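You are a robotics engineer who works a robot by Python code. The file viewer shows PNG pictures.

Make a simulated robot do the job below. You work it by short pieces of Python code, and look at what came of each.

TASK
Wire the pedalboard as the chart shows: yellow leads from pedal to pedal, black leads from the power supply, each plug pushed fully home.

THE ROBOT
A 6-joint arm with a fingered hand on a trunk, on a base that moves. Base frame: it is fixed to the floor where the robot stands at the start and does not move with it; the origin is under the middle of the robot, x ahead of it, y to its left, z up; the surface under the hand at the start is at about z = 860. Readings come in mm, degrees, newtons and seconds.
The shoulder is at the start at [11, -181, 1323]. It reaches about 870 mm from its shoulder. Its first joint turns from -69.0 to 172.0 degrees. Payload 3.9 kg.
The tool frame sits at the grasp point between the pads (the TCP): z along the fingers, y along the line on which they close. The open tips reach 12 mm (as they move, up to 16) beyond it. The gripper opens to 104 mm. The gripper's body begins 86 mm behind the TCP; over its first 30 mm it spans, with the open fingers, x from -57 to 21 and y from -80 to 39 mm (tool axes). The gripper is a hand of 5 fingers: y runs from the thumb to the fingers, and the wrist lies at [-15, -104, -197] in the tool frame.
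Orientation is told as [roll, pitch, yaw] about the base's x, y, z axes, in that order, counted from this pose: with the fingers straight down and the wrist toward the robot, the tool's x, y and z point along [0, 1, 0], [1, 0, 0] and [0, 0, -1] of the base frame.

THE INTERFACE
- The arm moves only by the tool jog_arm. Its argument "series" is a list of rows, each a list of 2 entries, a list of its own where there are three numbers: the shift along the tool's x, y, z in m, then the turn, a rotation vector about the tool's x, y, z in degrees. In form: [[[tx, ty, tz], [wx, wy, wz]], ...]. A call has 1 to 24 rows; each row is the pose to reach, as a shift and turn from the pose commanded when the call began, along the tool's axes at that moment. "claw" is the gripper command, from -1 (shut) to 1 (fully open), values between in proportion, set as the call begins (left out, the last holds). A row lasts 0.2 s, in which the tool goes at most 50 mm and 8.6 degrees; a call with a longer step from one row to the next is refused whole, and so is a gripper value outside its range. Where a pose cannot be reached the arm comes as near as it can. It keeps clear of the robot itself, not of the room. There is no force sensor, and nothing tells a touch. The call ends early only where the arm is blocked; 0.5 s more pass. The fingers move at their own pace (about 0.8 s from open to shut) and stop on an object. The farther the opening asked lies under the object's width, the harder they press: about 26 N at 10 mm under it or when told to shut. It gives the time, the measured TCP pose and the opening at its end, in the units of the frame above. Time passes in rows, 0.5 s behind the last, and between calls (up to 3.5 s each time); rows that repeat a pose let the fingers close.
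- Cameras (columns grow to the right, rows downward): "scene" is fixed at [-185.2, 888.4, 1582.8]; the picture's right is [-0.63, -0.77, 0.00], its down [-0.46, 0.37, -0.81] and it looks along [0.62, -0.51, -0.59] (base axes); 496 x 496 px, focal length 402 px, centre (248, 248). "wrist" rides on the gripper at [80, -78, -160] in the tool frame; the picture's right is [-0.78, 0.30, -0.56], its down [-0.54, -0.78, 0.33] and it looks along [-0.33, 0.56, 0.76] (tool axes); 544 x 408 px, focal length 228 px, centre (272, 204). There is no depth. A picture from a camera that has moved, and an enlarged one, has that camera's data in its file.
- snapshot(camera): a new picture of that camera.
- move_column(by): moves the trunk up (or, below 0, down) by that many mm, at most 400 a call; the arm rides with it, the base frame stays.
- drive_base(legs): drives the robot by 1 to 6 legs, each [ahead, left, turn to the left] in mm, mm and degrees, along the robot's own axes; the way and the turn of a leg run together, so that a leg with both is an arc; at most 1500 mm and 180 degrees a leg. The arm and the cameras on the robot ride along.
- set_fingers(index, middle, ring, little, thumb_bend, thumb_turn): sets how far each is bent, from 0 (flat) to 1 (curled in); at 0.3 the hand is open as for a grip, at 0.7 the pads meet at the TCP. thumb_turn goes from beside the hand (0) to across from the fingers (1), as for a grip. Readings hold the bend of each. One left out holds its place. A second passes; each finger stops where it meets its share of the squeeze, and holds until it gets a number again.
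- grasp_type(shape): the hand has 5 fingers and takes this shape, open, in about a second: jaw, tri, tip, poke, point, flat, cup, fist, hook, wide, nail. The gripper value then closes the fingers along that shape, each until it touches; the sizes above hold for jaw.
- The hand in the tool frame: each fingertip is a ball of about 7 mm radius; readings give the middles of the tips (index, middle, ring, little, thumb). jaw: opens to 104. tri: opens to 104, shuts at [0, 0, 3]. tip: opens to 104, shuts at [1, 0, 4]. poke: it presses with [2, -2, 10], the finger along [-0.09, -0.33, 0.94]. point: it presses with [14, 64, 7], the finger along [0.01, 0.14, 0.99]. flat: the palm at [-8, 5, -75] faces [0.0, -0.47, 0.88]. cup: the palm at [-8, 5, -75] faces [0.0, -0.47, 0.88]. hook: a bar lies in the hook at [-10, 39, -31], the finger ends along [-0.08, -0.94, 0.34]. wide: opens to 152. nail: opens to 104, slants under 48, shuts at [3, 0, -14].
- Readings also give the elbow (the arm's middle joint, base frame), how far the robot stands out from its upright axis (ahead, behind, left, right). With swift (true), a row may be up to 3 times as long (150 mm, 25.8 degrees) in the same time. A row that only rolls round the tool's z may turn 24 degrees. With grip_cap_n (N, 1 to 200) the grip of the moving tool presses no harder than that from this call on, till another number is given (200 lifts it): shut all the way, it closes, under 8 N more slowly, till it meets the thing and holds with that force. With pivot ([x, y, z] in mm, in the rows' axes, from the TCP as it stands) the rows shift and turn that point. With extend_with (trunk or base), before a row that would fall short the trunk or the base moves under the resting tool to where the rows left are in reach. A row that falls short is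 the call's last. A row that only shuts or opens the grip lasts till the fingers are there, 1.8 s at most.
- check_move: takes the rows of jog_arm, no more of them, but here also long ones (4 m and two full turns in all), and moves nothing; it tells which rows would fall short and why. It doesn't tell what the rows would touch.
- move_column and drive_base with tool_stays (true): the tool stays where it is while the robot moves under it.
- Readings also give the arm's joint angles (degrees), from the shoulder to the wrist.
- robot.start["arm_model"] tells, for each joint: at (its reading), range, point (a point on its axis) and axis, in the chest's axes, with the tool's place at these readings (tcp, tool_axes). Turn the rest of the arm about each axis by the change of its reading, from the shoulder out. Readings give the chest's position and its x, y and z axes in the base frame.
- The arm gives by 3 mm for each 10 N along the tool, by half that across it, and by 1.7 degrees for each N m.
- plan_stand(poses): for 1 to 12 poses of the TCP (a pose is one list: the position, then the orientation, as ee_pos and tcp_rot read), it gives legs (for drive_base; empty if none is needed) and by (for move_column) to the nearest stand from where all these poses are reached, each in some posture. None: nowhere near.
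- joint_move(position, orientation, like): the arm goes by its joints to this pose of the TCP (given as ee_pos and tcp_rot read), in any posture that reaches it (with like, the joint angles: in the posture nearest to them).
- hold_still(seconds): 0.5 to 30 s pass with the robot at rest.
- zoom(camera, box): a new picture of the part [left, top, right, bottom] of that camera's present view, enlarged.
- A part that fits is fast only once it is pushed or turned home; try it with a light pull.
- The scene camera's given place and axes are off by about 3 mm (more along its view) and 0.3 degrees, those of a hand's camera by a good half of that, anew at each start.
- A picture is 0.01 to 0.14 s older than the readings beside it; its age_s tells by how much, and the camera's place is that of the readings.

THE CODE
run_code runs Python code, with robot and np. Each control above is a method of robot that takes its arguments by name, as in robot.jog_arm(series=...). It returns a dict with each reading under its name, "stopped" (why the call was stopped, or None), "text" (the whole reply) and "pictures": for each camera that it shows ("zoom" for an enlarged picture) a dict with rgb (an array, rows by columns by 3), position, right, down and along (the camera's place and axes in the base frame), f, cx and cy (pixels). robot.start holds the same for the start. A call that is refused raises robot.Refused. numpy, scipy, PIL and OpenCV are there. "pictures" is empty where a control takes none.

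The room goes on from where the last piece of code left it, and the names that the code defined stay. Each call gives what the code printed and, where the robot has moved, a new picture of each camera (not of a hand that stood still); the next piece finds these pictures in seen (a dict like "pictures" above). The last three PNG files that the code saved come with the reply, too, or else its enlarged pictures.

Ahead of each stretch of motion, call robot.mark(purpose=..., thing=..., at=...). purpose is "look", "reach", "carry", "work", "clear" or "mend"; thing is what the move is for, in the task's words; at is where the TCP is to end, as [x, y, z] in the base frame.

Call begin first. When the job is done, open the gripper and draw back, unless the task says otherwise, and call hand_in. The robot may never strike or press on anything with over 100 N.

Request:
begin()

```text
The code runs in /workdir/runs/start0.
time: 0.0
ee_pos: [461.2, -171.7, 1117.0]
tcp_rot: [0.1, -0.1, 0.0]
width: 103.4
shape: jaw
bend: [0.3, 0.3, 0.3, 0.3, 0.3, 0.97]
fingertips: [[6.6, 57.8, 3.7], [-10.9, 59.9, 3.8], [-27.4, 58.8, -0.3], [-43.1, 57.0, -19.0], [0.5, -59.8, 2.0]]
joint angles: [30.5, 18.8, 0.0, 122.2, -159.7, 113.6, -169.2]
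elbow: [195.6, -289.4, 1069.3]
trunk travel left (down, up): [-425.0, 32.0]
robot x, y, heading: [-1.8, 0.5, 0.0]
stands out: [538.0, 284.0, 284.0, 354.0]
chest position: [-27.6, -3.4, 1328.7]
chest axes: [[1.0, 0.0, -0.0044], [0.0, 1.0, 0.0024], [0.0044, -0.0024, 1.0]]
at 0 s; pictures: scene, wrist
```

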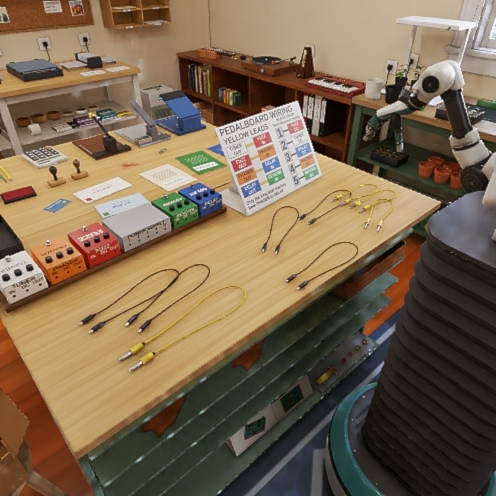

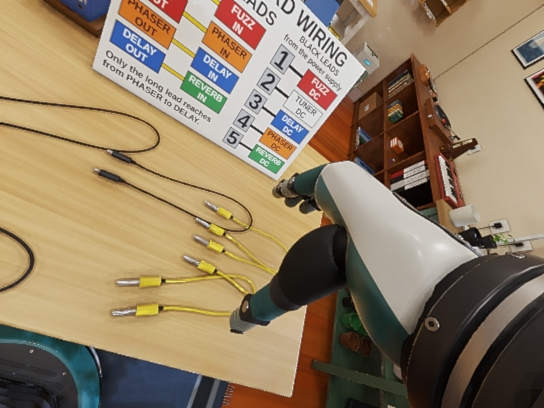

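```python
print(robot.start.keys())
for k,v in robot.start.items():
    if k not in('pictures','text'): print(k, v)
for c,p in robot.start['pictures'].items():
    print(c,{k:v for k,v in p.items() if k!='rgb'})
r=robot.zoom(camera='scene',box=[205,95,330,220])
print(r['text'])
r=robot.zoom(camera='scene',box=[0,200,125,325])
r=robot.zoom(camera='scene',box=[110,160,235,285])
print({k:v for k,v in r['pictures']['zoom'].items() if k!='rgb'}, r['pictures']['zoom']['rgb'].shape)
```

```text
dict_keys(['stopped', 'text', 'time', 'ee_pos', 'tcp_rot', 'width', 'shape', 'bend', 'fingertips', 'joint angles', 'elbow', 'trunk travel left (down, up)', 'robot x, y, heading', 'stands out', 'chest position', 'chest axes', 'pictures', 'arm_model'])
stopped None
time 0.0
ee_pos [461.2, -171.7, 1117.0]
tcp_rot [0.1, -0.1, 0.0]
width 103.4
shape jaw
bend [0.3, 0.3, 0.3, 0.3, 0.3, 0.97]
fingertips [[6.6, 57.8, 3.7], [-10.9, 59.9, 3.8], [-27.4, 58.8, -0.3], [-43.1, 57.0, -19.0], [0.5, -59.8, 2.0]]
joint angles [30.5, 18.8, 0.0, 122.2, -159.7, 113.6, -169.2]
elbow [195.6, -289.4, 1069.3]
trunk travel left (down, up) [-425.0, 32.0]
robot x, y, heading [-1.8, 0.5, 0.0]
stands out [538.0, 284.0, 284.0, 354.0]
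chest position [-27.6, -3.4, 1328.7]
chest axes [[1.0, 0.0, -0.0044], [0.0, 1.0, 0.0024], [0.0044, -0.0024, 1.0]]
arm_model {'at': [30.51, 18.79, 0.0, 122.21, -159.69, 113.63, -169.23], 'range': [[-66.0, 170.0], [-23.0, 147.0], [0.0, 0.0], [2.0, 144.0], [-164.0, 164.0], [-115.0, 115.0], [-172.0, 172.0]], 'point': [[38.9, -108.4, -4.7], [38.9, -178.1, -4.5], [86.6, -210.3, -85.4], [223.9, -285.3, -258.8], [295.5, -276.7, -187.5], [383.7, -180.2, -16.6], [417.1, -180.4, -60.3]], 'axis': [[0.0, -1.0, 0.0024], [-0.8611, -0.0012, -0.5084], [0.0, 0.0, 0.0], [-0.1638, -0.946, 0.2796], [0.4721, 0.1737, 0.8643], [-0.147, 0.9822, -0.1171], [0.6071, -0.0039, -0.7946]], 'slides': [False, False, False, False, False, False, False], 'tcp': [489.5, -166.1, -213.2], 'tool_axes': [[0.0014, 1.0, -0.0038], [1.0, -0.0014, 0.0067], [0.0066, -0.0038, -1.0]]}
scene {'position': array([-185.2,  888.4, 1582.8]), 'right': array([-0.6348, -0.7727,  0.    ]), 'down': array([-0.4563,  0.3748, -0.807 ]), 'along': array([ 0.6236, -0.5123, -0.5905]), 'f': 401.5, 'cx': 248.0, 'cy': 248.0, 'age_s': 0.014}
wrist {'position': array([ 383.5,  -91.3, 1276.9]), 'right': array([ 0.2936, -0.7776,  0.556 ]), 'down': array([-0.7776, -0.5326, -0.3342]), 'along': array([ 0.556 , -0.3342, -0.761 ]), 'f': 227.5, 'cx': 272.0, 'cy': 204.0, 'age_s': 0.035}
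3.97 times; it has an f, cx and cy of its own
{'position': array([-185.2,  888.4, 1582.8]), 'right': array([-0.6348, -0.7727,  0.    ]), 'down': array([-0.4563,  0.3748, -0.807 ]), 'along': array([ 0.6236, -0.5123, -0.5905]), 'f': 1593.1, 'cx': 547.6, 'cy': 349.2, 'age_s': 0.014} (496, 496, 3)
at 0 s; pictures: 002_zoom.png, 003_zoom.png, 004_zoom.png
```

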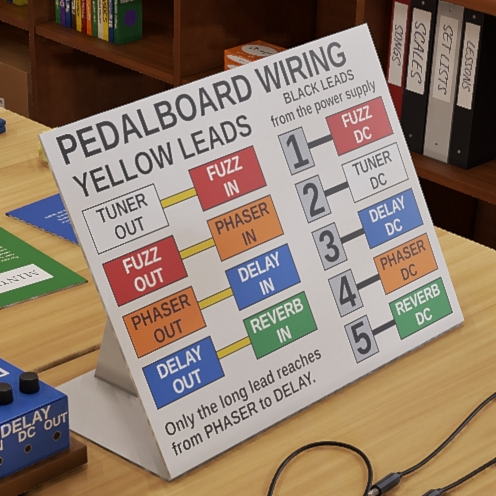

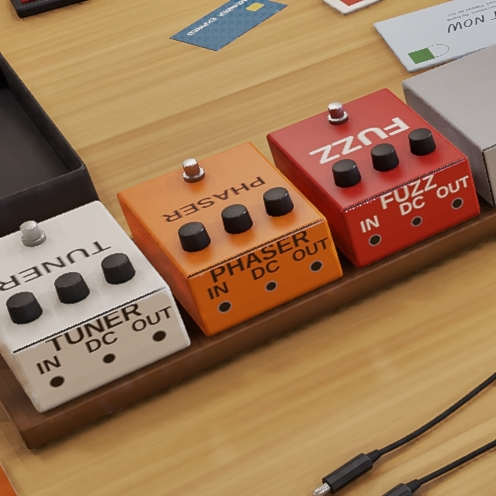

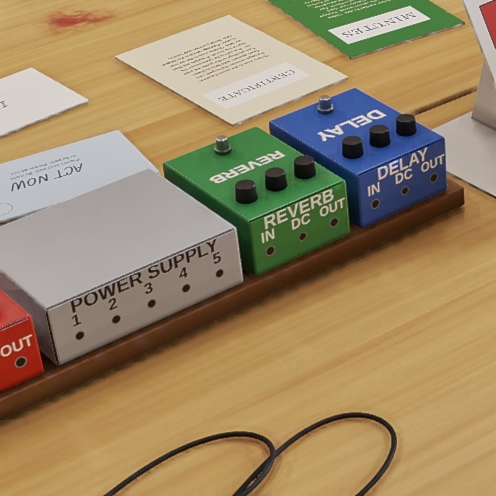

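```python
Z={}
Z['a']=robot.zoom(camera='scene',box=[70,250,260,390])['pictures']['zoom']
Z['b']=robot.zoom(camera='scene',box=[250,190,374,314])['pictures']['zoom']
Z['c']=robot.zoom(camera='scene',box=[315,165,405,255])['pictures']['zoom']
```

```text
at 0 s; pictures: 005_zoom.png, 006_zoom.png, 007_zoom.png
```

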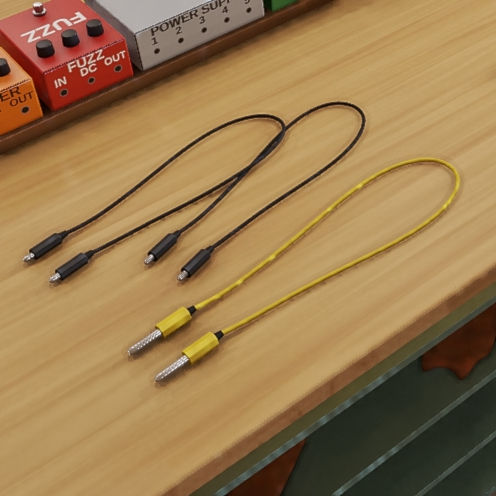

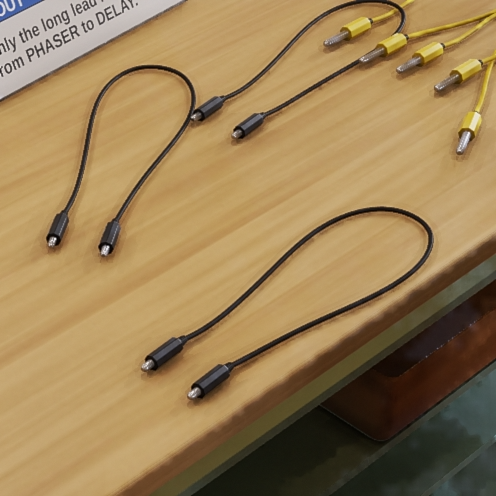

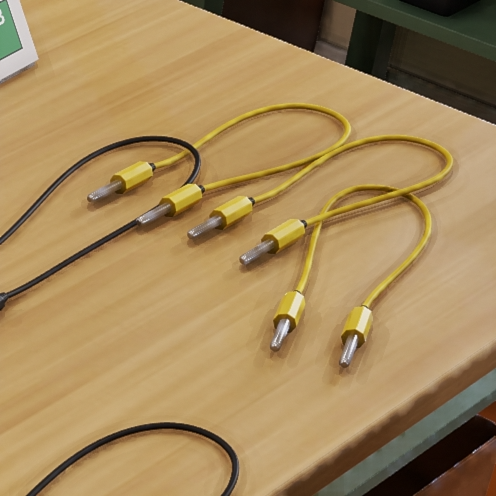

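```python
import cv2
from PIL import Image, ImageDraw
from scipy.spatial.transform import Rotation as Rot
np.set_printoptions(precision=1,suppress=True,linewidth=150)
def ray(p,u,v):
    d=np.array(p['along'])+np.array(p['right'])*(u-p['cx'])/p['f']+np.array(p['down'])*(v-p['cy'])/p['f']
    return np.array(p['position'],float),d/np.linalg.norm(d)
def bp(p,u,v,z):
    o,d=ray(p,u,v); return o+d*(z-o[2])/d[2]
def proj(p,X):
    X=np.array(X,float)-p['position']; w=X@p['along']
    return np.stack([p['cx']+p['f']*(X@p['right'])/w,p['cy']+p['f']*(X@p['down'])/w],-1)
def tri(obs):
    A=np.zeros((3,3));b=np.zeros(3)
    for p,u,v in obs:
        o,d=ray(p,u,v);M=np.eye(3)-np.outer(d,d);A+=M;b+=M@o
    X=np.linalg.solve(A,b)
    res=[np.linalg.norm(np.cross(X-ray(p,u,v)[0],ray(p,u,v)[1])) for p,u,v in obs]
    return X,np.array(res)
S0=robot.start['pictures']['scene'];W0=robot.start['pictures']['wrist']
Z['w1']=robot.zoom(camera='wrist',box=[80,130,280,330])['pictures']['zoom']
Z['w2']=robot.zoom(camera='wrist',box=[100,240,200,340])['pictures']['zoom']
Z['w3']=robot.zoom(camera='wrist',box=[170,185,270,285])['pictures']['zoom']
for k in Z: print(k,Z[k]['rgb'].shape,Z[k]['f'],Z[k]['cx'],Z[k]['cy'])
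for n,(u,v) in dict(corner1=(81,455),corner2=(441,204),yl1=(120,360),yl2=(131,371),b1=(80,323),b2=(90,332),b3=(127,324),b4=(139,332),b5=(288,282),b6=(299,288),b7=(263,251),b8=(276,253),b9=(298,219),b10=(309,223)).items():
    print(n,bp(S0,u,v,862))
```

```text
a (496, 496, 3) 1048.1 464.7 60.0
b (496, 496, 3) 1606.0 -8.0 232.0
c (496, 496, 3) 2212.7 -369.2 457.4
w1 (408, 544, 3) 464.1 459.7 151.0
w2 (408, 544, 3) 928.3 769.8 -146.9
w3 (408, 544, 3) 928.3 484.2 77.5
corner1 [282.  890.1 862. ]
corner2 [ 343.8 -439.3  862. ]
yl1 [432.3 745.8 862. ]
yl2 [390.2 740.1 862. ]
b1 [596.6 772.7 862. ]
b2 [553.3 765.2 862. ]
b3 [521.3 686.2 862. ]
b4 [479.7 675.7 862. ]
b5 [385.6 278.4 862. ]
b6 [349.3 272.7 862. ]
b7 [535.5 237.9 862. ]
b8 [503.3 214.4 862. ]
b9 [596.9  27.6 862. ]
b10 [556.   17.1 862. ]
at 0 s; pictures: 008_zoom.png, 009_zoom.png, 010_zoom.png
```

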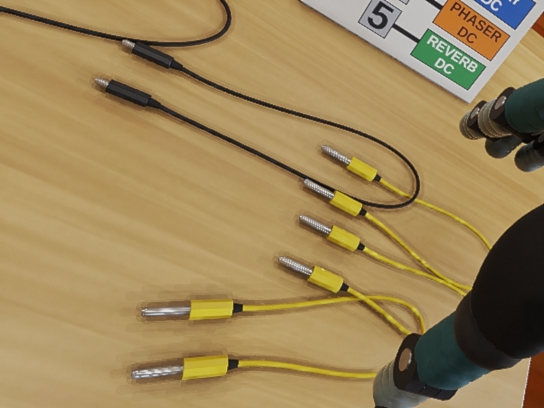

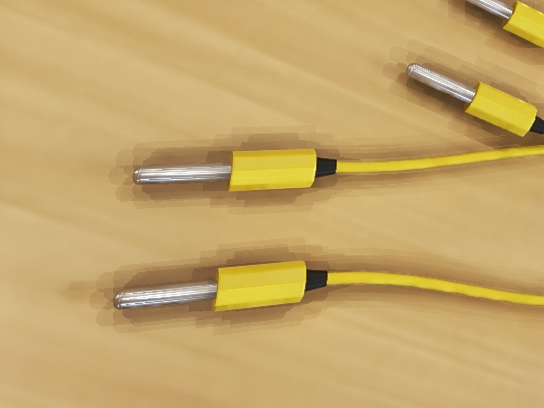

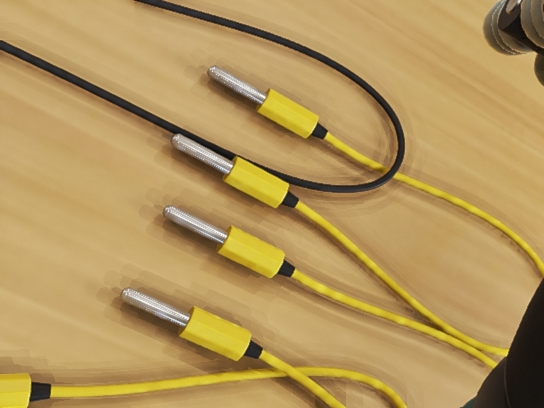

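```python
for n,a,w,b in [('y1',(89,198),'w3',(210,70)),('y2',(139,221),'w3',(173,139)),('y3',(189,236),'w3',(165,210)),('y4',(241,261),'w3',(124,292)),('y5',(274,349),'w2',(134,176)),('y6',(344,365),'w2',(115,301)),
   ('y1b',(154,166),'w3',(326,135)),('y3b',(254,201),'w3',(293,272)),('y5b',(299,291),'w2',(337,166)),('y6b',(365,304),'w2',(327,278))]:
    print(n,*tri([(Z['c'],*a),(Z[w],*b)]))
print(tri([(Z['b'],193,118),(Z['w1'],123,43)]),tri([(Z['b'],234,135),(Z['w1'],96,82)]))
print(tri([(Z['b'],226,98),(Z['w1'],184,68)]),tri([(Z['b'],269,113),(Z['w1'],163,107)]))
Z['s1']=robot.zoom(camera='scene',box=[0,240,83,323])['pictures']['zoom']
Z['s2']=robot.zoom(camera='scene',box=[75,205,158,288])['pictures']['zoom']
Z['s3']=robot.zoom(camera='scene',box=[147,175,230,258])['pictures']['zoom']
```

```text
y1 [ 592.5 -134.6  874.4] [1.4 1.4]
y2 [ 552.8 -136.1  874.9] [1. 1.]
y3 [ 523.1 -148.8  872.9] [0.6 0.6]
y4 [ 484.5 -151.   872. ] [0.2 0.2]
y5 [410.7 -87.1 871.2] [0. 0.]
y6 [ 375.1 -104.7  871. ] [0.4 0.4]
y1b [ 593.5 -198.6  875.6] [0.4 0.4]
y3b [ 524.3 -213.   874.9] [0.6 0.6]
y5b [ 438.5 -145.3  874.8] [0.8 0.8]
y6b [ 403.3 -162.1  875.9] [0.7 0.7]
(array([580.8,  41.5, 871.9]), array([2., 2.])) (array([541. ,  34.5, 872.4]), array([1.8, 1.8]))
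(array([588.3,  -3.6, 871.6]), array([0.2, 0.2])) (array([547.8, -12. , 873.2]), array([0.3, 0.3]))
at 0 s; pictures: 011_zoom.png, 012_zoom.png, 013_zoom.png
```

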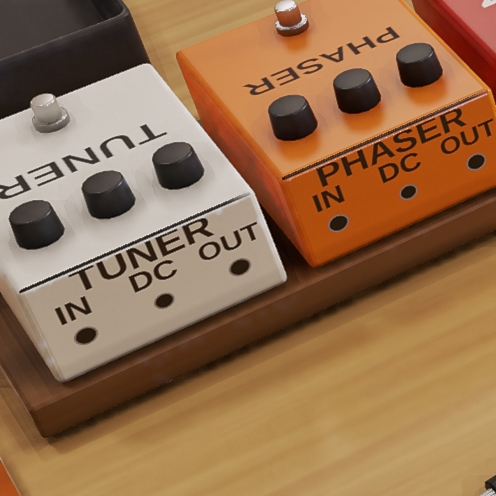

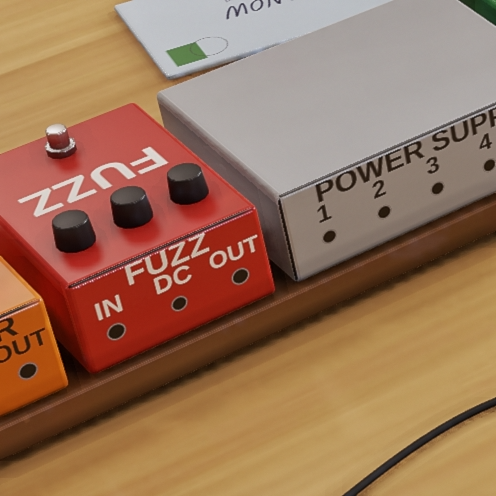

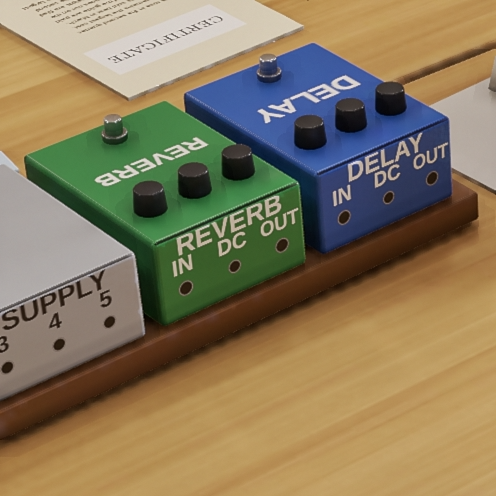

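```python
zt=865
A=bp(Z['s1'],47,437,zt);B=bp(Z['s3'],479,218,zt)
print(A,B,np.degrees(np.arctan2(*(B-A)[[0,1]]*[1,-1])))
def vert(p,u,v,xy):
    o,d=ray(p,u,v); t=((np.array(xy)-o[:2])@d[:2])/(d[:2]@d[:2]); return o+t*d
print(vert(Z['s1'],35,413,A[:2]),vert(Z['s3'],478,196,B[:2]))
zb=883
for n,z,u,v in [('tunerL','s1',62,381),('tunerR','s1',287,281),('phL','s1',315,267),('fuzzL','s2',92,374),('fuzzR','s2',275,291),('psL','s2',296,281),('psR','s3',146,335),('revL','s3',166,326),('revR','s3',305,261),('delL','s3',326,252),('delR','s3',451,194)]:
    print(n,bp(Z[z],u,v,zb))
```

```text
[739.4 899.  865. ] [783.8 185.7 865. ] 3.5600679976265597
[739.4 899.  878.9] [783.9 185.8 879.7]
tunerL [747.  885.5 883. ]
tunerR [751.5 793.2 883. ]
phL [753.2 780.7 883. ]
fuzzL [759.8 676.5 883. ]
fuzzR [765.7 583.1 883. ]
psL [766.7 571.6 883. ]
psR [775.5 409.6 883. ]
revL [776.2 397.  883. ]
revR [783.6 304.5 883. ]
delL [784.1 290.4 883. ]
delR [790.9 199.7 883. ]
at 0 s; pictures: none, as the robot has not moved
```

```python
from scipy.optimize import least_squares
AM=robot.start['arm_model']
q0=np.array(AM['at']);PT=np.array(AM['point']);AX=np.array(AM['axis']);RNG=np.array(AM['range'])
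for i in range(7):
    if np.linalg.norm(AX[i])>0: AX[i]/=np.linalg.norm(AX[i])
T0p=np.array(AM['tcp']);T0R=np.array(AM['tool_axes']).T
u_,_,v_=np.linalg.svd(T0R);T0R=u_@v_
def rod(a,t):
    K=np.array([[0,-a[2],a[1]],[a[2],0,-a[0]],[-a[1],a[0],0]]);return np.eye(3)+np.sin(t)*K+(1-np.cos(t))*K@K
def fk(q,full=False):
    R=np.eye(3);t=np.zeros(3);pts=[];axs=[]
    for i in range(7):
        pts.append(R@PT[i]+t);axs.append(R@AX[i])
        if i==2: continue
        Ri=rod(AX[i],np.radians(q[i]-q0[i]));t=t+R@(PT[i]-Ri@PT[i]);R=R@Ri
    if full: return R@T0p+t,R@T0R,np.array(pts),np.array(axs)
    return R@T0p+t,R@T0R
RB=np.array([[0,1,0],[1,0,0],[0,0,-1.]]).T
def rpy2R(rpy): return Rot.from_euler('xyz',rpy,degrees=True).as_matrix()@RB
def R2rpy(R): return Rot.from_matrix(R@RB.T).as_euler('xyz',degrees=True)
IDX=[0,1,3,4,5,6]
def ik(p,R,qi,it=60):
    q=np.array(qi,float)
    for k in range(it):
        pp,RR,pts,axs=fk(q,True)
        e=np.r_[(p-pp)/200,Rot.from_matrix(R@RR.T).as_rotvec()]
        if np.linalg.norm(e)<2e-4: break
        J=np.array([np.r_[np.cross(axs[i],pp-pts[i])/200,axs[i]] for i in IDX]).T
        d=J.T@np.linalg.solve(J@J.T+1e-3*np.eye(6),e)
        d*=min(1,0.4/np.abs(d).max())
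        q[IDX]+=np.degrees(d);q=np.clip(q,RNG[:,0],RNG[:,1])
    return q,np.linalg.norm(e)
def Rz(a): return Rot.from_euler('z',a,degrees=True).as_matrix()
def tochest(p,R,st):
    x,y,h,dz=st
    c=np.array([x,y,0])+Rz(h)@np.array([-25.8,-3.9,1328.7+dz])
    return Rz(-h)@(np.array(p)-c),Rz(-h)@R
def margin(q): return min(min(q[i]-RNG[i,0],RNG[i,1]-q[i]) for i in IDX)
rs=np.random.RandomState(0)
def allik(p,R,st,n=14):
    pc,Rc=tochest(p,R,st);out=[]
    for k in range(n):
        qi=np.array([rs.uniform(0,90),rs.uniform(0,80),0,rs.uniform(30,120),rs.uniform(-150,150),rs.uniform(-100,100),rs.uniform(-150,150)])
        q,e=ik(pc,Rc,qi,40)
        if e<2e-3 and not any(np.abs(q-o).max()<3 for o in out): out.append(q)
    return out
print(allik(robot.start['ee_pos'],rpy2R(robot.start['tcp_rot']),(0,0,0,0),30))
print(fk(np.zeros(7),True))
for yaw in (-90,90):
    print(yaw,robot.plan_stand(poses=[[745,500,900,0,0,yaw]])['text'])
print(robot.plan_stand(poses=[[745,500,900,0,0,-90],[380,260,872,0,0,10]])['text'])
```

```text
[array([  30.7,   19.7,    0. ,  122.3, -158.3,  113.9, -168.4])]
(array([   4.3, -227.1, -858.7]), array([[-0. ,  0.8, -0.6],
       [ 1. , -0. , -0. ],
       [-0. , -0.6, -0.8]]), array([[  38.9, -108.4,   -4.7],
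       [  38.9, -178.1,   -4.5],
       [  38.9, -178.4, -103.8],
       [  69.1, -178.9, -335.4],
       [  39.3, -179.2, -432.3],
       [  39.5, -241.5, -638.3],
       [  39.5, -241.6, -693.3]]), array([[ 0., -1.,  0.],
       [-1.,  0., -0.],
       [ 0.,  0.,  0.],
       [-0., -1.,  0.],
       [ 0., -0., -1.],
       [-0., -1.,  0.],
       [ 0., -0., -1.]]))
-90 legs: [[0.0, 525.0, 0.0], [0.0, 0.0, 60.0]]
by: -300.0
90 legs: [[75.0, 225.0, 0.0], [0.0, 0.0, 60.0]]
by: -300.0
legs: None
by: None
at 0 s; pictures: scene, wrist
```

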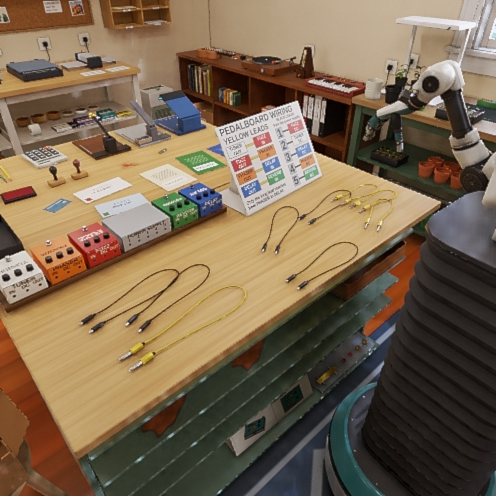

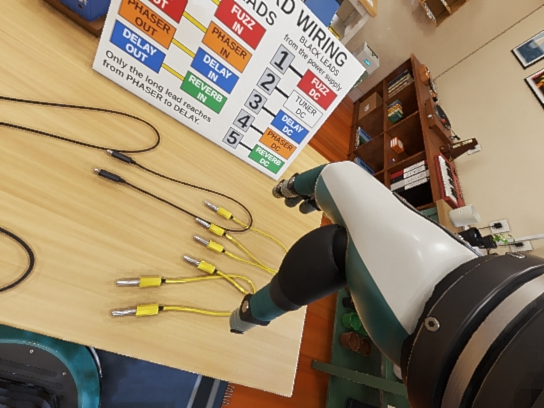

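```python
RA=np.diag([1.,-1,-1]); RBb=np.diag([-1.,1,-1])
def Rp(h,tilt=0,roll=0,opt='A'):
    return Rz(h)@Rot.from_euler('x',roll,degrees=True).as_matrix()@Rot.from_euler('y',-tilt,degrees=True).as_matrix()@(RA if opt=='A' else RBb)
def elbowz(q,st): return fk(q,True)[2][3][2]+1328.7+st[3]
import time
t=time.time()
for opt,tilt in (('A',0),('A',20),('B',30)):
  for hd in (0,30,60,90):
    for dz in (0,-150,-300):
      for dy in (-450,-300,-150,0,150):
        st=(-15,500+dy,hd,dz)
        so=allik([750,500,900],Rp(3.6,tilt,0,opt),st,5)
        so=[q for q in so if elbowz(q,st)>950]
        if so: print(opt,tilt,hd,dz,dy,[ (np.round(q[IDX]).astype(int).tolist(),int(elbowz(q,st))) for q in so])
print(time.time()-t)
```

```text
A 0 60 0 150 [([25, 49, 40, 10, -93, 113], 1140)]
A 0 60 -150 0 [([51, 40, 42, -12, -114, 107], 1039)]
A 0 60 -300 0 [([-48, 136, 59, 120, -90, 130], 1161)]
A 0 60 -300 150 [([-13, 105, 73, 80, -106, 128], 1102)]
A 0 90 0 0 [([-39, 78, 31, -95, 77, -61], 1254)]
A 0 90 -150 -150 [([-54, 103, 30, -70, 90, -61], 1193), ([18, 80, 34, -143, 110, -65], 1130), ([-35, 98, 59, 94, -95, 146], 1194)]
A 20 30 0 150 [([53, 14, 19, -35, -69, 124], 1156), ([50, 24, 36, 155, 78, -71], 1153)]
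A 20 30 -150 0 [([71, 2, 15, -41, -87, 124], 1092)]
A 20 30 -150 150 [([52, 16, 49, -31, -94, 106], 1004), ([51, 29, 61, 159, 101, -85], 1015)]
A 20 30 -300 0 [([78, 11, 44, 139, 109, -86], 984)]
A 20 60 0 0 [([27, 35, 52, -10, -93, 133], 1095)]
A 20 60 0 150 [([-4, 55, 70, 19, -88, 142], 1135)]
A 20 60 -150 -150 [([56, 35, 49, 156, 110, -65], 1049), ([58, 23, 35, -29, -103, 127], 1040)]
A 20 60 -300 -150 [([72, 24, 36, -37, -112, 116], 962)]
A 20 60 -300 0 [([-30, 126, 87, 92, -86, 161], 1177)]
A 20 90 0 -150 [([-6, 61, 60, 34, -96, 160], 1159)]
A 20 90 -150 -300 [([59, 47, 19, -17, -100, 137], 1083)]
A 20 90 -300 -300 [([-60, 124, 17, -65, 97, -52], 1089)]
B 30 30 0 0 [([54, 26, 10, -113, 52, 51], 1175), ([48, 21, 41, 51, -60, -99], 1138)]
B 30 30 0 150 [([46, 36, 36, 66, -66, -112], 1159)]
B 30 30 -150 -150 [([63, 17, 28, -137, 61, 83], 1058), ([61, 7, 47, 30, -69, -80], 1040)]
B 30 30 -150 0 [([49, 25, 66, 47, -79, -81], 997), ([51, 32, 44, -123, 71, 80], 1021)]
B 30 30 -150 150 [([47, 46, 38, -107, 75, 67], 1039), ([42, 43, 65, 66, -80, -88], 1016)]
B 30 30 -300 -150 [([76, 17, 33, -143, 76, 92], 974), ([74, 7, 49, 28, -83, -73], 960)]
B 30 30 -300 150 [([63, 48, 42, -117, 90, 78], 952)]
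B 30 60 0 -300 [([48, 26, 36, 39, -45, -75], 1146)]
B 30 60 0 -150 [([16, 46, 69, 58, -47, -64], 1110), ([19, 49, 44, -97, 43, 83], 1128)]
B 30 60 0 0 [([-19, 73, 76, 104, -25, -78], 1223)]
B 30 60 -150 -300 [([47, 31, 62, 34, -67, -59], 1002)]
B 30 60 -150 -150 [([-47, 110, 79, 20, 10, 46], 1228), ([15, 61, 87, 63, -57, -47], 1025)]
B 30 60 -300 -150 [([-18, 117, 88, 121, -26, -48], 1158), ([-23, 109, 69, -37, 34, 99], 1114)]
B 30 90 0 -300 [([-35, 75, 70, 60, -8, -10], 1237), ([-25, 68, 48, -44, 18, 81], 1201)]
B 30 90 -150 -450 [([27, 61, 59, 50, -53, -40], 1045), ([-62, 110, 53, 23, 13, 69], 1201)]
B 30 90 -300 -450 [([-35, 109, 42, -32, 35, 110], 1097), ([-28, 115, 63, 117, -29, -34], 1132)]
36.325191020965576
at 0 s; pictures: none, as the robot has not moved
```

```python
def plug(p,tip,back,z):
    a=bp(p,*tip,z);b=bp(p,*back,z);d=a-b
    return a,b,np.degrees(np.arctan2(d[1],d[0])),np.linalg.norm(d)
PL={}
for n,z,t_,b_ in [('b1','a',(24,261),(68,232)),('b2','a',(51,281),(94,252)),('b3','a',(146,264),(181,231)),('b4','a',(180,280),(215,247)),('L1','a',(129,355),(196,308)),('L2','a',(157,380),(224,333)),
  ('b5','b',(144,370),(188,337)),('b6','b',(190,398),(235,363)),('b7','b',(50,247),(65,210)),('b8','b',(104,255),(116,218)),('b9','b',(193,118),(226,98)),('b10','b',(234,135),(269,113)),
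  ('y1','c',(89,198),(156,166)),('y2','c',(139,221),(205,188)),('y3','c',(189,236),(255,201)),('y4','c',(241,261),(307,223)),('y5','c',(274,349),(299,290)),('y6','c',(344,365),(365,304))]:
    PL[n]=plug(Z[z],t_,b_,871);print(n,*PL[n])
def length(p,pts,z=867):
    P=np.array([bp(p,u,v,z) for u,v in pts]);return np.linalg.norm(np.diff(P,axis=0),axis=1).sum()
print('b12',length(Z['a'],[(68,232),(100,214),(140,185),(180,152),(220,127),(255,116),(277,118),(284,128),(275,145),(245,171),(200,196),(150,222),(94,252)]))
print('b34',length(Z['a'],[(181,231),(210,207),(245,173),(270,146),(290,123),(315,107),(340,102),(360,110),(363,127),(345,153),(300,188),(255,217),(215,247)]))
print('b56',length(Z['b'],[(188,337),(220,317),(260,281),(300,243),(340,217),(380,208),(415,216),(431,238),(422,265),(385,292),(330,316),(280,338),(235,363)]))
print('b78',length(Z['b'],[(65,210),(78,180),(87,140),(97,100),(118,75),(150,66),(180,73),(193,95),(186,125),(160,158),(135,188),(116,218)]))
print('b910',length(Z['w1'],[(184,68),(215,86),(260,103),(320,118),(370,134),(405,158),(418,185),(408,203),(380,207),(340,193),(280,166),(220,136),(163,107)]))
print('L',length(Z['a'],[(196,308),(240,283),(280,251),(330,209),(375,177),(415,160),(445,161),(459,180),(448,205),(410,236),(350,267),(290,298),(224,333)]))
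print('y12',length(Z['c'],[(156,166),(185,155),(215,131),(255,112),(300,105),(335,113),(349,129),(335,148),(300,162),(250,176),(205,188)]))
print('y34',length(Z['c'],[(255,201),(285,186),(315,163),(350,144),(395,138),(435,146),(450,162),(435,180),(395,194),(350,207),(307,223)]))
print('y56',length(Z['c'],[(299,290),(309,260),(318,220),(335,196),(365,186),(400,192),(423,208),(427,232),(410,260),(385,283),(365,304)]))
print('edge',bp(S0,81,455,865),bp(S0,441,204,865))
# face plane from pedal bottoms at z=879.5
pts=np.array([bp(Z[z],u,v,879.5) for z,u,v in [('s1',62,381),('s1',287,281),('s1',315,267),('s2',92,374),('s2',275,291),('s2',296,281),('s3',146,335),('s3',166,326),('s3',305,261),('s3',326,252),('s3',451,194)]])
k=np.polyfit(pts[:,1],pts[:,0],1);print(k,np.degrees(np.arctan(-k[0])))
SO={'TUNER IN':('s1',86,335),'TUNER DC':('s1',164,301),'TUNER OUT':('s1',240,267),'PHASER IN':('s1',338,223),'PHASER DC':('s1',408,192),'PHASER OUT':('s1',476,162),
'FUZZ IN':('s2',117,331),'FUZZ DC':('s2',179,304),'FUZZ OUT':('s2',240,276),'1':('s2',329,236.5),'2':('s2',384,212),'3':('s2',437,188),'4':('s3',59,344.5),'5':('s3',109.5,322),
'REVERB IN':('s3',186,288),'REVERB DC':('s3',234.5,266.5),'REVERB OUT':('s3',282,245),'DELAY IN':('s3',344,217.5),'DELAY DC':('s3',388,197.5),'DELAY OUT':('s3',432,178)}
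SK={}
for n,(z,u,v) in SO.items():
    o,d=ray(Z[z],u,v);t=(k[0]*o[1]+k[1]-o[0])/(d[0]-k[0]*d[1]);SK[n]=o+t*d;print(n,SK[n])
robot.zoom(camera='scene',box=[0,330,166,496]);
robot.zoom(camera='scene',box=[330,30,496,196]);
```

```text
b1 [581.8 778.1 871. ] [591.6 732.5 871. ] 102.23699180972883 46.61660941393961
b2 [542.8 768.4 871. ] [551.9 724.2 871. ] 101.61099913221362 45.113049179084875
b3 [507.8 693.8 871. ] [525.4 649.9 871. ] 111.89590007323724 47.32566629049825
b4 [470.7 678.8 871. ] [486.8 635.1 871. ] 110.19444388806728 46.554798331777924
L1 [422.9 749.7 871. ] [432.7 683.  871. ] 98.38464571526654 67.44523772615295
L2 [385.2 742.9 871. ] [393.1 677.5 871. ] 96.88142461874796 65.90068088183423
b5 [380.4 291.6 871. ] [386.1 244.3 871. ] 96.87912643588531 47.67480181347318
b6 [341.  287.6 871. ] [346.6 239.2 871. ] 96.58772370362973 48.76076595364103
b7 [524.7 249.6 871. ] [553.1 209.6 871. ] 125.4024533161593 49.035935756472476
b8 [492.  225.4 871. ] [520.6 186.6 871. ] 126.47777145528394 48.13608925231127
b9 [584.4  39.9 871. ] [589.2  -4.3 871. ] 96.15069446299484 44.507975303182654
b10 [544.7  32.6 871. ] [549.7 -14.7 871. ] 96.07241629391791 47.56620655533348
y1 [ 598.  -139.7  871. ] [ 598.3 -206.8  871. ] 90.27473465610622 67.14133600678804
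y2 [ 558.  -141.7  871. ] [ 558.7 -208.3  871. ] 90.54435200596609 66.60087037079629
y3 [ 525.7 -151.5  871. ] [ 527.2 -219.7  871. ] 91.24128095113252 68.22679983888206
y4 [ 485.7 -152.3  871. ] [ 488.4 -222.5  871. ] 92.26074674098597 70.173665806222
y5 [410.9 -87.3 871. ] [ 441.9 -152.2  871. ] 115.51485048521863 71.83581182243499
y6 [ 374.8 -104.9  871. ] [ 406.8 -169.8  871. ] 116.28312520000749 72.3430670343287
b12 514.8830962714065
b34 515.5868380770855
b56 507.83219986828317
b78 506.8887293278704
b910 510.68624779907503
L 615.1844833779255
y12 345.12539208993
y34 340.5862234754064
y56 336.79371523505006
edge [280.  890.1 865. ] [ 341.6 -433.8  865. ]
[ -0.1 807.2] 3.6303185850546056
TUNER IN [752.  870.6 896.5]
TUNER DC [754.  839.3 896.2]
TUNER OUT [756.  807.7 896.2]
PHASER IN [758.7 765.3 896.4]
PHASER DC [760.7 733.8 896.2]
PHASER OUT [762.7 702.2 896.1]
FUZZ IN [765.4 659.2 896.3]
FUZZ DC [767.4 628.2 895.9]
FUZZ OUT [769.4 596.6 896.3]
1 [772.4 549.  896.2]
2 [774.3 518.4 896.2]
3 [776.2 488.1 896.4]
4 [778.2 457.4 896.1]
5 [780.1 426.9 896.1]
REVERB IN [783.2 379.  896. ]
REVERB DC [785.2 347.6 895.9]
REVERB OUT [787.2 316.  896.1]
DELAY IN [789.9 273.4 896. ]
DELAY DC [791.8 242.2 896.2]
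DELAY OUT [793.9 210.3 896.1]
at 0 s; pictures: 018_zoom.png, 019_zoom.png
```

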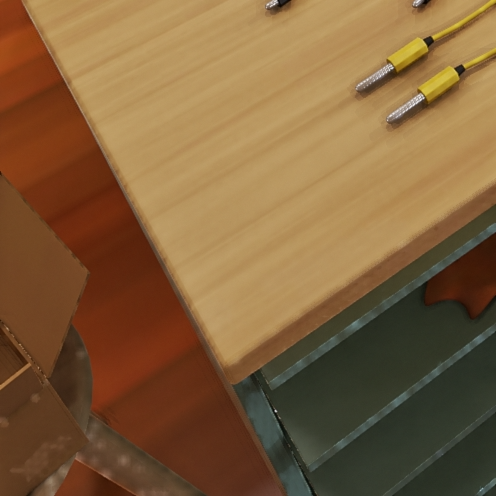

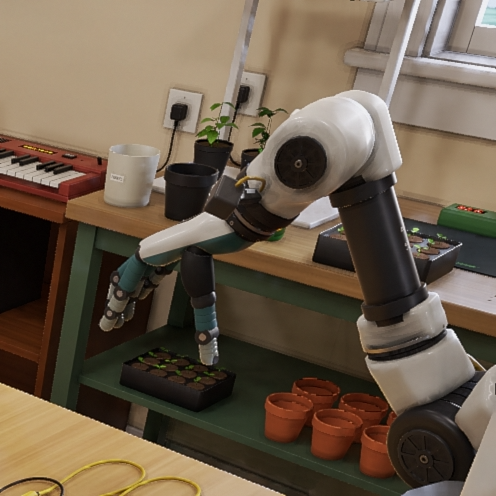

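```python
def xline(y): return -2-0.0465*y
def solveN(p,R,st,seeds=([30,35,0,55,0,-90,60],[-10,60,0,70,30,-90,130],[20,20,0,100,0,-100,0])):
    pc,Rc=tochest(p,R,st);best=None
    for s in seeds:
        q,e=ik(pc,Rc,s,40)
        if e<1e-3 and q[5]<0 and q[1]<85 and abs(q[4])<110:
            return q
    return None
for tilt in (10,20):
  for dz in (30,-50):
    print('tilt',tilt,'dz',dz)
    for hd in (45,60,75,90):
        row=[]
        for dy in (-200,-150,-100,-50,0,50,100,150,200):
            y=500+dy;st=(xline(y),y,hd,dz)
            q=solveN([762,500,896],Rp(3.6,tilt),st)
            row.append('      -      ' if q is None else '%3d/%3d/%4d '%(q[3],q[1],q[5]))
        print(hd,' '.join(row))
```

```text
tilt 10 dz 30
45       -             -             -             -             -             -             -             -             -      
60       -             -             -             -             -             -        20/ 40/ -75   26/ 45/ -76   25/ 49/ -72 
75       -             -             -        15/ 44/ -79   36/ 49/ -87   45/ 55/ -86   50/ 61/ -81   51/ 65/ -74   49/ 68/ -67 
90       -             -        34/ 57/ -87   49/ 64/ -84   56/ 71/ -73   59/ 76/ -61        -             -             -      
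tilt 10 dz -50
45       -             -             -             -             -             -             -        21/ 31/ -80   24/ 36/ -79 
60       -             -             -             -        32/ 36/ -93   42/ 41/ -96   48/ 47/ -96   52/ 54/ -93   54/ 60/ -89 
75       -             -        35/ 45/ -98   49/ 52/-102   59/ 61/-100   67/ 76/ -88        -             -             -      
90       -        47/ 63/-101   63/ 82/ -85        -             -             -             -             -             -      
tilt 20 dz 30
45       -             -             -             -             -             -             -        13/ 28/ -63   18/ 33/ -62 
60       -             -             -             -        27/ 32/ -78   38/ 37/ -80   44/ 42/ -80   47/ 47/ -78   48/ 51/ -74 
75       -             -        28/ 39/ -83   43/ 45/ -87   53/ 51/ -87   59/ 58/ -83   63/ 64/ -75   64/ 70/ -66   63/ 73/ -56 
90       -        39/ 52/ -87   53/ 59/ -86   63/ 68/ -77        -             -             -             -             -      
tilt 20 dz -50
45       -             -             -             -        16/ 18/ -79   32/ 22/ -83   40/ 27/ -84   44/ 33/ -84   46/ 38/ -82 
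60       -             -        22/ 26/ -86   39/ 31/ -92   50/ 37/ -95   57/ 43/ -95   62/ 50/ -94   66/ 58/ -90   68/ 67/ -82 
75       -        37/ 40/ -96   52/ 46/-100   63/ 55/-100   72/ 67/ -94        -             -             -             -      
90  47/ 56/-100   63/ 68/ -96        -             -             -             -             -             -             -
at 0 s; pictures: none, as the robot has not moved
```

```python
for n in ('b10','b9','b8','b6','b5','b4','b1','L2','y2','y4','y6'):
    a,b,h,l=PL[n];c=a+(b-a)*(0.6 if n[0]=='b' else 0.7)
    print(n,c,h)
    for hd,dz in ((0,30),(30,30),(50,30),(70,30),(70,-20)):
        row=[]
        for dy in (-400,-300,-200,-100,0,100,200):
            y=c[1]+dy;st=(xline(y),y,hd,dz)
            q=solveN(c,Rp(h,15),st)
            row.append('          -          ' if q is None else '%3d/%3d/%4d/%4d/%3d'%(q[3],q[1],q[4],q[5],q[6]))
        print(hd,dz,' '.join(row))
```

```text
-60/ 52  97/ 21/   1/ -58/ 56 102/ 40/  10/ -48/ 70  98/ 64/  -1/ -24/109           -          
70 30  63/ 11/ -17/ -58/ 72  85/ 20/  -8/ -63/ 73  99/ 34/   0/ -60/ 85 104/ 56/  -1/ -46/115           -                     -                     -          
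70 -20  73/ 12/ -15/ -67/ 68  93/ 23/  -4/ -72/ 72 107/ 42/   5/ -66/ 89           -                     -                     -                     -          
b8 [509.2 202.1 871. ] 126.47777145528394
0 30           -                     -                     -                     -            75/-15/  16/ -73/-29  77/ -2/  29/ -77/-31  73/ 10/  43/ -78/-35
30 30           -            62/-20/  -4/ -53/  3  82/-11/   5/ -63/ -2  94/  1/  18/ -67/ -2 101/ 18/  34/ -64/  0 102/ 38/  52/ -52/  1  97/ 59/  76/ -35/ -6
50 30  59/ -8/  -6/ -50/ 22  82/ -1/   2/ -59/ 18  98/ 10/  13/ -61/ 19 107/ 28/  25/ -53/ 27 110/ 51/  30/ -31/ 44           -                     -          
70 30  80/ 12/   2/ -56/ 38  97/ 23/  10/ -56/ 45 108/ 40/  13/ -45/ 62 102/ 72/ -32/ -21/139           -                     -                     -          
70 -20  88/ 13/   4/ -65/ 39 106/ 27/  12/ -64/ 48 116/ 53/  14/ -46/ 75           -                     -                     -                     -          
b6 [344.3 258.5 871. ] 96.58772370362973
0 30           -                     -                     -                     -                     -           117/-16/   5/ -70/-10 118/  9/  23/ -66/  1
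30 30           -                     -                     -                     -           124/-14/ -10/ -57/ 19 127/ 15/   0/ -49/ 42 116/ 55/ -26/ -24/107
50 30           -                     -                     -           121/-17/ -27/ -54/ 42 128/  3/ -19/ -49/ 59           -                     -          
70 30  84/-17/ -47/ -65/ 76 103/-16/ -43/ -65/ 69 117/-11/ -37/ -62/ 69 126/  0/ -32/ -56/ 79 126/ 17/ -37/ -46/108           -                     -          
70 -20  92/-19/ -47/ -72/ 69 111/-19/ -43/ -71/ 62 126/-14/ -36/ -70/ 61 136/ -1/ -29/ -64/ 73           -                     -                     -          
b5 [383.8 263.2 871. ] 96.87912643588531
0 30           -                     -                     -                     -                     -           111/-14/   5/ -70/ -8 111/  8/  23/ -68/  0
30 30           -                     -                     -                     -           120/ -7/  -7/ -59/ 24 123/ 20/   4/ -50/ 44 115/ 55/ -12/ -25/ 94
50 30           -                     -           106/-20/ -34/ -57/ 45 119/ -7/ -22/ -58/ 47 125/ 14/ -14/ -52/ 66 120/ 48/ -32/ -37/120           -          
70 30  83/-11/ -41/ -66/ 75 102/ -8/ -35/ -67/ 70 116/  0/ -29/ -66/ 73 124/ 12/ -25/ -59/ 87           -                     -                     -          
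70 -20  91/-13/ -40/ -73/ 68 110/ -9/ -35/ -75/ 64 125/ -1/ -28/ -75/ 67 134/ 16/ -22/ -68/ 86           -                     -                     -          
b4 [480.4 652.6 871. ] 110.19444388806728
0 30           -                     -                     -                     -            82/-20/   4/ -67/-15  86/ -6/  18/ -71/-16  84/  8/  34/ -71/-17
30 30           -                     -            83/-17/ -11/ -57/ 15  97/ -5/   1/ -63/ 13 105/ 12/  16/ -62/ 17 107/ 33/  32/ -50/ 24 104/ 56/  46/ -29/ 30
50 30  57/-12/ -25/ -50/ 47  82/ -7/ -15/ -57/ 37  98/  3/  -4/ -61/ 36 109/ 19/   6/ -57/ 44 113/ 42/  10/ -41/ 65           -                     -          
70 30  78/  6/ -14/ -60/ 58  97/ 16/  -6/ -62/ 61 109/ 30/  -1/ -56/ 75 112/ 54/ -11/ -41/112           -                     -                     -          
70 -20  87/  7/ -12/ -69/ 55 105/ 18/  -3/ -71/ 61 118/ 39/   3/ -63/ 80           -                     -                     -                     -          
b1 [587.7 750.7 871. ] 102.23699180972883
0 30           -                     -                     -                     -            47/-16/   4/ -50/ -2  52/ -5/  16/ -55/-10  48/  4/  29/ -57/-18
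30 30           -            23/-15/ -25/ -34/ 47  57/ -8/ -10/ -49/ 28  74/  1/   2/ -56/ 22  83/ 14/  16/ -57/ 20  86/ 29/  31/ -53/ 20  82/ 44/  50/ -44/ 15
50 30  17/ -3/ -28/ -34/ 63  60/  2/ -12/ -51/ 46  79/ 12/   0/ -56/ 43  91/ 26/  11/ -55/ 47  96/ 43/  21/ -43/ 58  92/ 62/  18/ -20/ 81           -          
70 30  58/ 15/  -9/ -53/ 63  80/ 25/   0/ -57/ 66  93/ 40/   8/ -52/ 78  97/ 61/   2/ -35/112           -                     -                     -          
70 -20  68/ 17/  -6/ -62/ 61  89/ 29/   3/ -65/ 66 102/ 49/  13/ -57/ 85           -                     -                     -                     -          
L2 [390.7 697.1 871. ] 96.88142461874796
0 30           -                     -                     -                     -                     -           106/-13/   5/ -69/ -6 106/  7/  23/ -68/  0
30 30           -                     -                     -           107/-22/ -20/ -58/ 21 117/ -3/  -5/ -61/ 26 121/ 23/   7/ -51/ 44 113/ 55/  -2/ -26/ 84
50 30           -            87/-22/ -40/ -57/ 54 104/-15/ -30/ -60/ 47 117/ -2/ -18/ -60/ 50 123/ 20/ -11/ -52/ 69           -                     -          
70 30  82/ -7/ -37/ -66/ 74 101/ -3/ -31/ -68/ 71 115/  5/ -24/ -67/ 75 123/ 20/ -21/ -60/ 92           -                     -                     -          
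70 -20  90/ -8/ -36/ -74/ 68 109/ -3/ -30/ -76/ 65 124/  6/ -22/ -76/ 72 132/ 28/ -17/ -68/ 96           -                     -                     -          
y2 [ 558.5 -188.4  871. ] 90.54435200596609
0 30           -                     -                     -                     -                     -            79/-10/   2/ -60/  4  79/  3/  17/ -62/  1
30 30           -                     -            72/-18/ -29/ -53/ 43  88/ -8/ -15/ -59/ 36  98/  6/  -1/ -61/ 37 102/ 25/  13/ -55/ 43 100/ 45/  25/ -40/ 52
50 30  42/-11/ -40/ -51/ 77  71/ -7/ -30/ -58/ 63  89/  1/ -19/ -63/ 58 102/ 15/  -7/ -62/ 62 108/ 35/   1/ -53/ 78 104/ 64/ -11/ -33/123           -          
70 30  67/  6/ -25/ -64/ 79  89/ 14/ -16/ -68/ 79 103/ 27/  -8/ -67/ 88 111/ 47/  -5/ -57/113           -                     -                     -          
70 -20  76/  7/ -23/ -72/ 75  97/ 16/ -14/ -77/ 76 112/ 33/  -3/ -75/ 90           -                     -                     -                     -          
y4 [ 487.6 -201.4  871. ] 92.26074674098597
0 30           -                     -                     -                     -                     -            96/-12/   2/ -66/  0  96/  4/  19/ -66/  2
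30 30           -                     -                     -            99/-15/ -20/ -59/ 30 109/  1/  -5/ -61/ 34 113/ 24/   8/ -54/ 46 110/ 50/  12/ -33/ 69
50 30  55/-19/ -46/ -55/ 74  81/-15/ -37/ -59/ 60  98/ -7/ -26/ -62/ 55 111/  6/ -15/ -63/ 58 117/ 27/  -7/ -55/ 77 112/ 63/ -24/ -38/133           -          
70 30  76/ -1/ -32/ -67/ 78  96/  4/ -25/ -70/ 77 110/ 15/ -18/ -69/ 83 118/ 33/ -14/ -62/104           -                     -                     -          
70 -20  84/ -1/ -31/ -75/ 73 104/  5/ -24/ -79/ 72 119/ 19/ -14/ -78/ 82 128/ 48/ -10/ -68/116           -                     -                     -          
y6 [ 397.2 -150.3  871. ] 116.28312520000749
0 30           -                     -                     -                     -                     -           109/ -7/  21/ -79/-22 108/ 14/  40/ -74/-16
30 30           -                     -                     -           114/-19/  -2/ -65/  0 122/  3/  12/ -63/  9 123/ 33/  24/ -44/ 27           -          
50 30           -                     -           111/-14/ -13/ -60/ 23 122/  1/  -2/ -58/ 30 126/ 27/   0/ -42/ 54           -                     -          
70 30  90/ -8/ -25/ -61/ 52 107/ -3/ -19/ -62/ 50 120/  7/ -14/ -59/ 57 125/ 24/ -16/ -47/ 80           -                     -                     -          
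70 -20  98/ -9/ -25/ -69/ 48 116/ -3/ -18/ -72/ 46 129/  9/ -11/ -68/ 56 134/ 35/ -16/ -53/ 90           -                     -                     -
at 0 s; pictures: none, as the robot has not moved
```

```python
cl=bp(S0,247.8,215.8,866);cr=bp(S0,322,177,866);print('chart bottom',cl,cr, bp(W0,93,67,866),bp(W0,277,180,866))
print('top right',tri([(S0,297.3,101),(W0,366,70)]))
tl=vert(S0,215,128,cl[:2]+[75,5]);print('top left',tl)
print('base plate',bp(S0,217,200,866))
def world(q,st):
    x,y,h,dz=st;c=np.array([x,y,0])+Rz(h)@np.array([-25.8,-3.9,1328.7+dz])
    p,R,pts,_=fk(q,True);return c+Rz(h)@p,Rz(h)@R,(Rz(h)@pts.T).T+c
st=(xline(0),0,40,0)
a,b,h,l=PL['b9'];c=a+(b-a)*0.6
for up in (0,100,200):
    print(up,solveN(c+[-20*(up>0),0,up],Rp(h,15),st))
qg=solveN(c+[-60,30,150],Rp(h,15),st);print(qg)
for s in np.linspace(0,1,11):
    p,R,pts=world(q0+(qg-q0)*s,st);print(round(s,1),p,pts[5],R[:,2])
```

```text
chart bottom [715.3 149.5 866. ] [ 754.9 -265.7  866. ] [710.4 155.3 866. ] [ 754.6 -261.2  866. ]
top right (array([ 902.3, -247.8, 1128.3]), array([4.1, 4.1]))
top left [ 818.5  195.3 1151.1]
base plate [869.9 166.6 866. ]
0 [ -2.5  24.5   0.  102.5  10.6 -61.9  46.7]
100 [ -2.7  32.9   0.  120.   15.9 -78.   54.1]
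200 [  4.6  45.1   0.  129.2  27.8 -90.6  62.5]
[  3.3  22.3   0.  129.2   9.  -94.   49.1]
0.0 [ 462.5  167.8 1115.5] [ 390.5   89.  1312.1] [ 0.  0. -1.]
0.1 [ 421.5  240.3 1164.1] [ 378.6   73.8 1307.2] [-0.2  0.5 -0.9]
0.2 [ 369.5  273.4 1249.1] [ 371.3   56.4 1303.5] [-0.4  0.8 -0.4]
0.3 [ 341.8  254.1 1350.8] [ 369.2   38.  1299.9] [-0.6  0.8  0.2]
0.4 [ 364.   194.  1435.7] [ 372.    20.  1295.4] [-0.4  0.5  0.8]
0.5 [ 435.1  121.  1470.7] [ 379.1    3.4 1288.8] [0.1 0.1 1. ]
0.6 [ 527.    63.3 1439.6] [ 389.3  -10.6 1279.5] [ 0.6 -0.2  0.8]
0.7 [ 600.8   35.2 1350.4] [ 401.2  -21.5 1266.7] [ 1.  -0.2  0.2]
0.8 [ 627.3   33.  1230.7] [ 413.2  -28.8 1250.2] [ 0.9 -0.  -0.4]
0.9 [ 598.7   41.5 1112.7] [ 423.5  -32.6 1230.4] [ 0.5  0.1 -0.9]
1.0 [ 527.3   43.4 1021. ] [ 430.5  -33.  1207.7] [-0.   0.3 -1. ]
at 0 s; pictures: none, as the robot has not moved
```

```python
LOG=[]
def state(r):
    global LAST
    LAST=r
    return r
def show(r):
    state(r)
    print('t',r['time'],'stopped',r['stopped'],'pos',r['ee_pos'],'rot',r['tcp_rot'],'w',r['width'],'q',r['joint angles'],'base',r['robot x, y, heading'],'trunk',r['trunk travel left (down, up)'])
    return r
robot.mark(purpose='reach',thing='black lead plug',at=[587,13,872])
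r=show(robot.drive_base(legs=[[0,0,40]]))
print(r['text'])
r=show(robot.grasp_type(shape='tip'))
print(r['text'])
```

```text
t 2.4 stopped None pos [463.6, 164.0, 1116.6] rot [0.2, 0.0, 39.9] w 103.4 q [30.5, 18.8, 0.0, 122.2, -159.6, 113.7, -169.2] base [-2.2, -1.1, 39.7] trunk [-425.0, 32.0]
time: 2.4
ee_pos: [463.6, 164.0, 1116.6]
tcp_rot: [0.2, 0.0, 39.9]
width: 103.4
shape: jaw
bend: [0.3, 0.3, 0.3, 0.3, 0.3, 0.97]
fingertips: [[6.6, 57.8, 3.7], [-10.9, 59.9, 3.8], [-27.4, 58.8, -0.3], [-43.1, 57.0, -19.0], [0.5, -59.8, 2.0]]
joint angles: [30.5, 18.8, 0.0, 122.2, -159.6, 113.7, -169.2]
elbow: [331.5, -96.1, 1068.2]
trunk travel left (down, up): [-425.0, 32.0]
robot x, y, heading: [-2.2, -1.1, 39.7]
stands out: [537.0, 312.0, 296.0, 354.0]
chest position: [-20.3, -20.6, 1327.9]
chest axes: [[0.7668, 0.6419, -0.0042], [-0.6419, 0.7668, 0.0025], [0.0048, 0.0008, 1.0]]
t 3.3 stopped None pos [463.6, 163.9, 1116.5] rot [0.1, 0.1, 39.8] w 103.3 q [30.5, 18.8, 0.0, 122.2, -159.7, 113.7, -169.2] base [-2.2, -1.1, 39.7] trunk [-425.0, 32.0]
time: 3.3
ee_pos: [463.6, 163.9, 1116.5]
tcp_rot: [0.1, 0.1, 39.8]
width: 103.3
shape: tip
bend: [0.31, 0.92, 0.93, 0.93, 0.3, 0.97]
fingertips: [[1.5, 58.2, 3.3], [-9.3, -3.4, -46.1], [-25.5, -7.2, -52.4], [-37.2, -8.8, -56.9], [0.5, -59.8, 2.0]]
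joint angles: [30.5, 18.8, 0.0, 122.2, -159.7, 113.7, -169.2]
elbow: [331.5, -96.1, 1068.2]
trunk travel left (down, up): [-425.0, 32.0]
robot x, y, heading: [-2.2, -1.1, 39.7]
stands out: [529.0, 312.0, 296.0, 354.0]
chest position: [-20.3, -20.4, 1327.9]
chest axes: [[0.7671, 0.6415, -0.0043], [-0.6415, 0.7671, 0.0024], [0.0049, 0.0009, 1.0]]
at 3 s; pictures: scene, wrist
```

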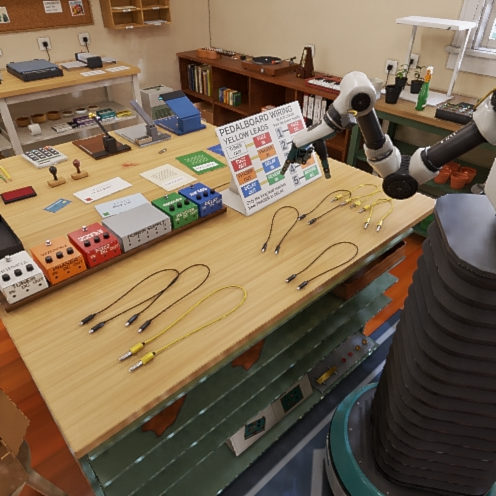

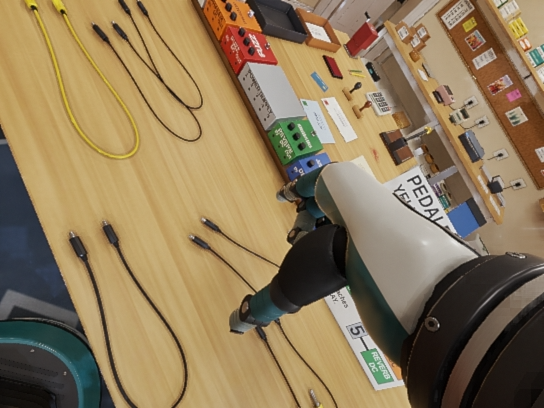

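```python
def zoomat(cam,X,w=None,P=None):
    P=P or seen[cam]
    u,v=proj(P,X) if len(X)==3 else X
    H,W=P['rgb'].shape[:2]
    w=w or W/6; h=w*H/W
    l=int(round(np.clip(u-w/2,0,W-w)));t=int(round(np.clip(v-h/2,0,H-h)))
    return robot.zoom(camera=cam,box=[l,t,min(W,l+int(round(w))),min(H,t+int(round(h)))])['pictures']['zoom']
def save(ims,name,cols=None):
    ims=[i['rgb'] if isinstance(i,dict) else i for i in ims];cols=cols or len(ims)
    H=max(i.shape[0] for i in ims);W=max(i.shape[1] for i in ims)
    rows=-(-len(ims)//cols);o=np.zeros((H*rows,W*cols,3),np.uint8)
    for k,i in enumerate(ims): o[k//cols*H:k//cols*H+i.shape[0],k%cols*W:k%cols*W+i.shape[1]]=i
    Image.fromarray(o).save(name)
def over(p,pts,col=(0,255,255),im=None):
    im=(p['rgb'] if im is None else im).copy()
    for X in pts:
        u,v=proj(p,X)
        if abs(u)<5000 and abs(v)<5000: cv2.drawMarker(im,(int(round(u-.5)),int(round(v-.5))),col,cv2.MARKER_CROSS,7,1)
    return im
V1=dict(full=seen['wrist'])
V1['a']=zoomat('wrist',SK['REVERB IN']+[0,-10,0],92);V1['b']=zoomat('wrist',SK['2']+[0,30,0],92);V1['c']=zoomat('wrist',SK['PHASER OUT'],92)
V1['d']=zoomat('wrist',(PL['b7'][0]+PL['b8'][1])/2,92);V1['e']=zoomat('wrist',(PL['b5'][0]+PL['b6'][1])/2,92);V1['f']=zoomat('wrist',(PL['b1'][0]+PL['b4'][1])/2,92)
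allp=list(SK.values())+[PL[n][i] for n in PL for i in (0,1)]
save([over(V1[k],allp) for k in 'abcdef'],'v1.png',2)
```

```text
at 3 s; pictures: v1.png
```

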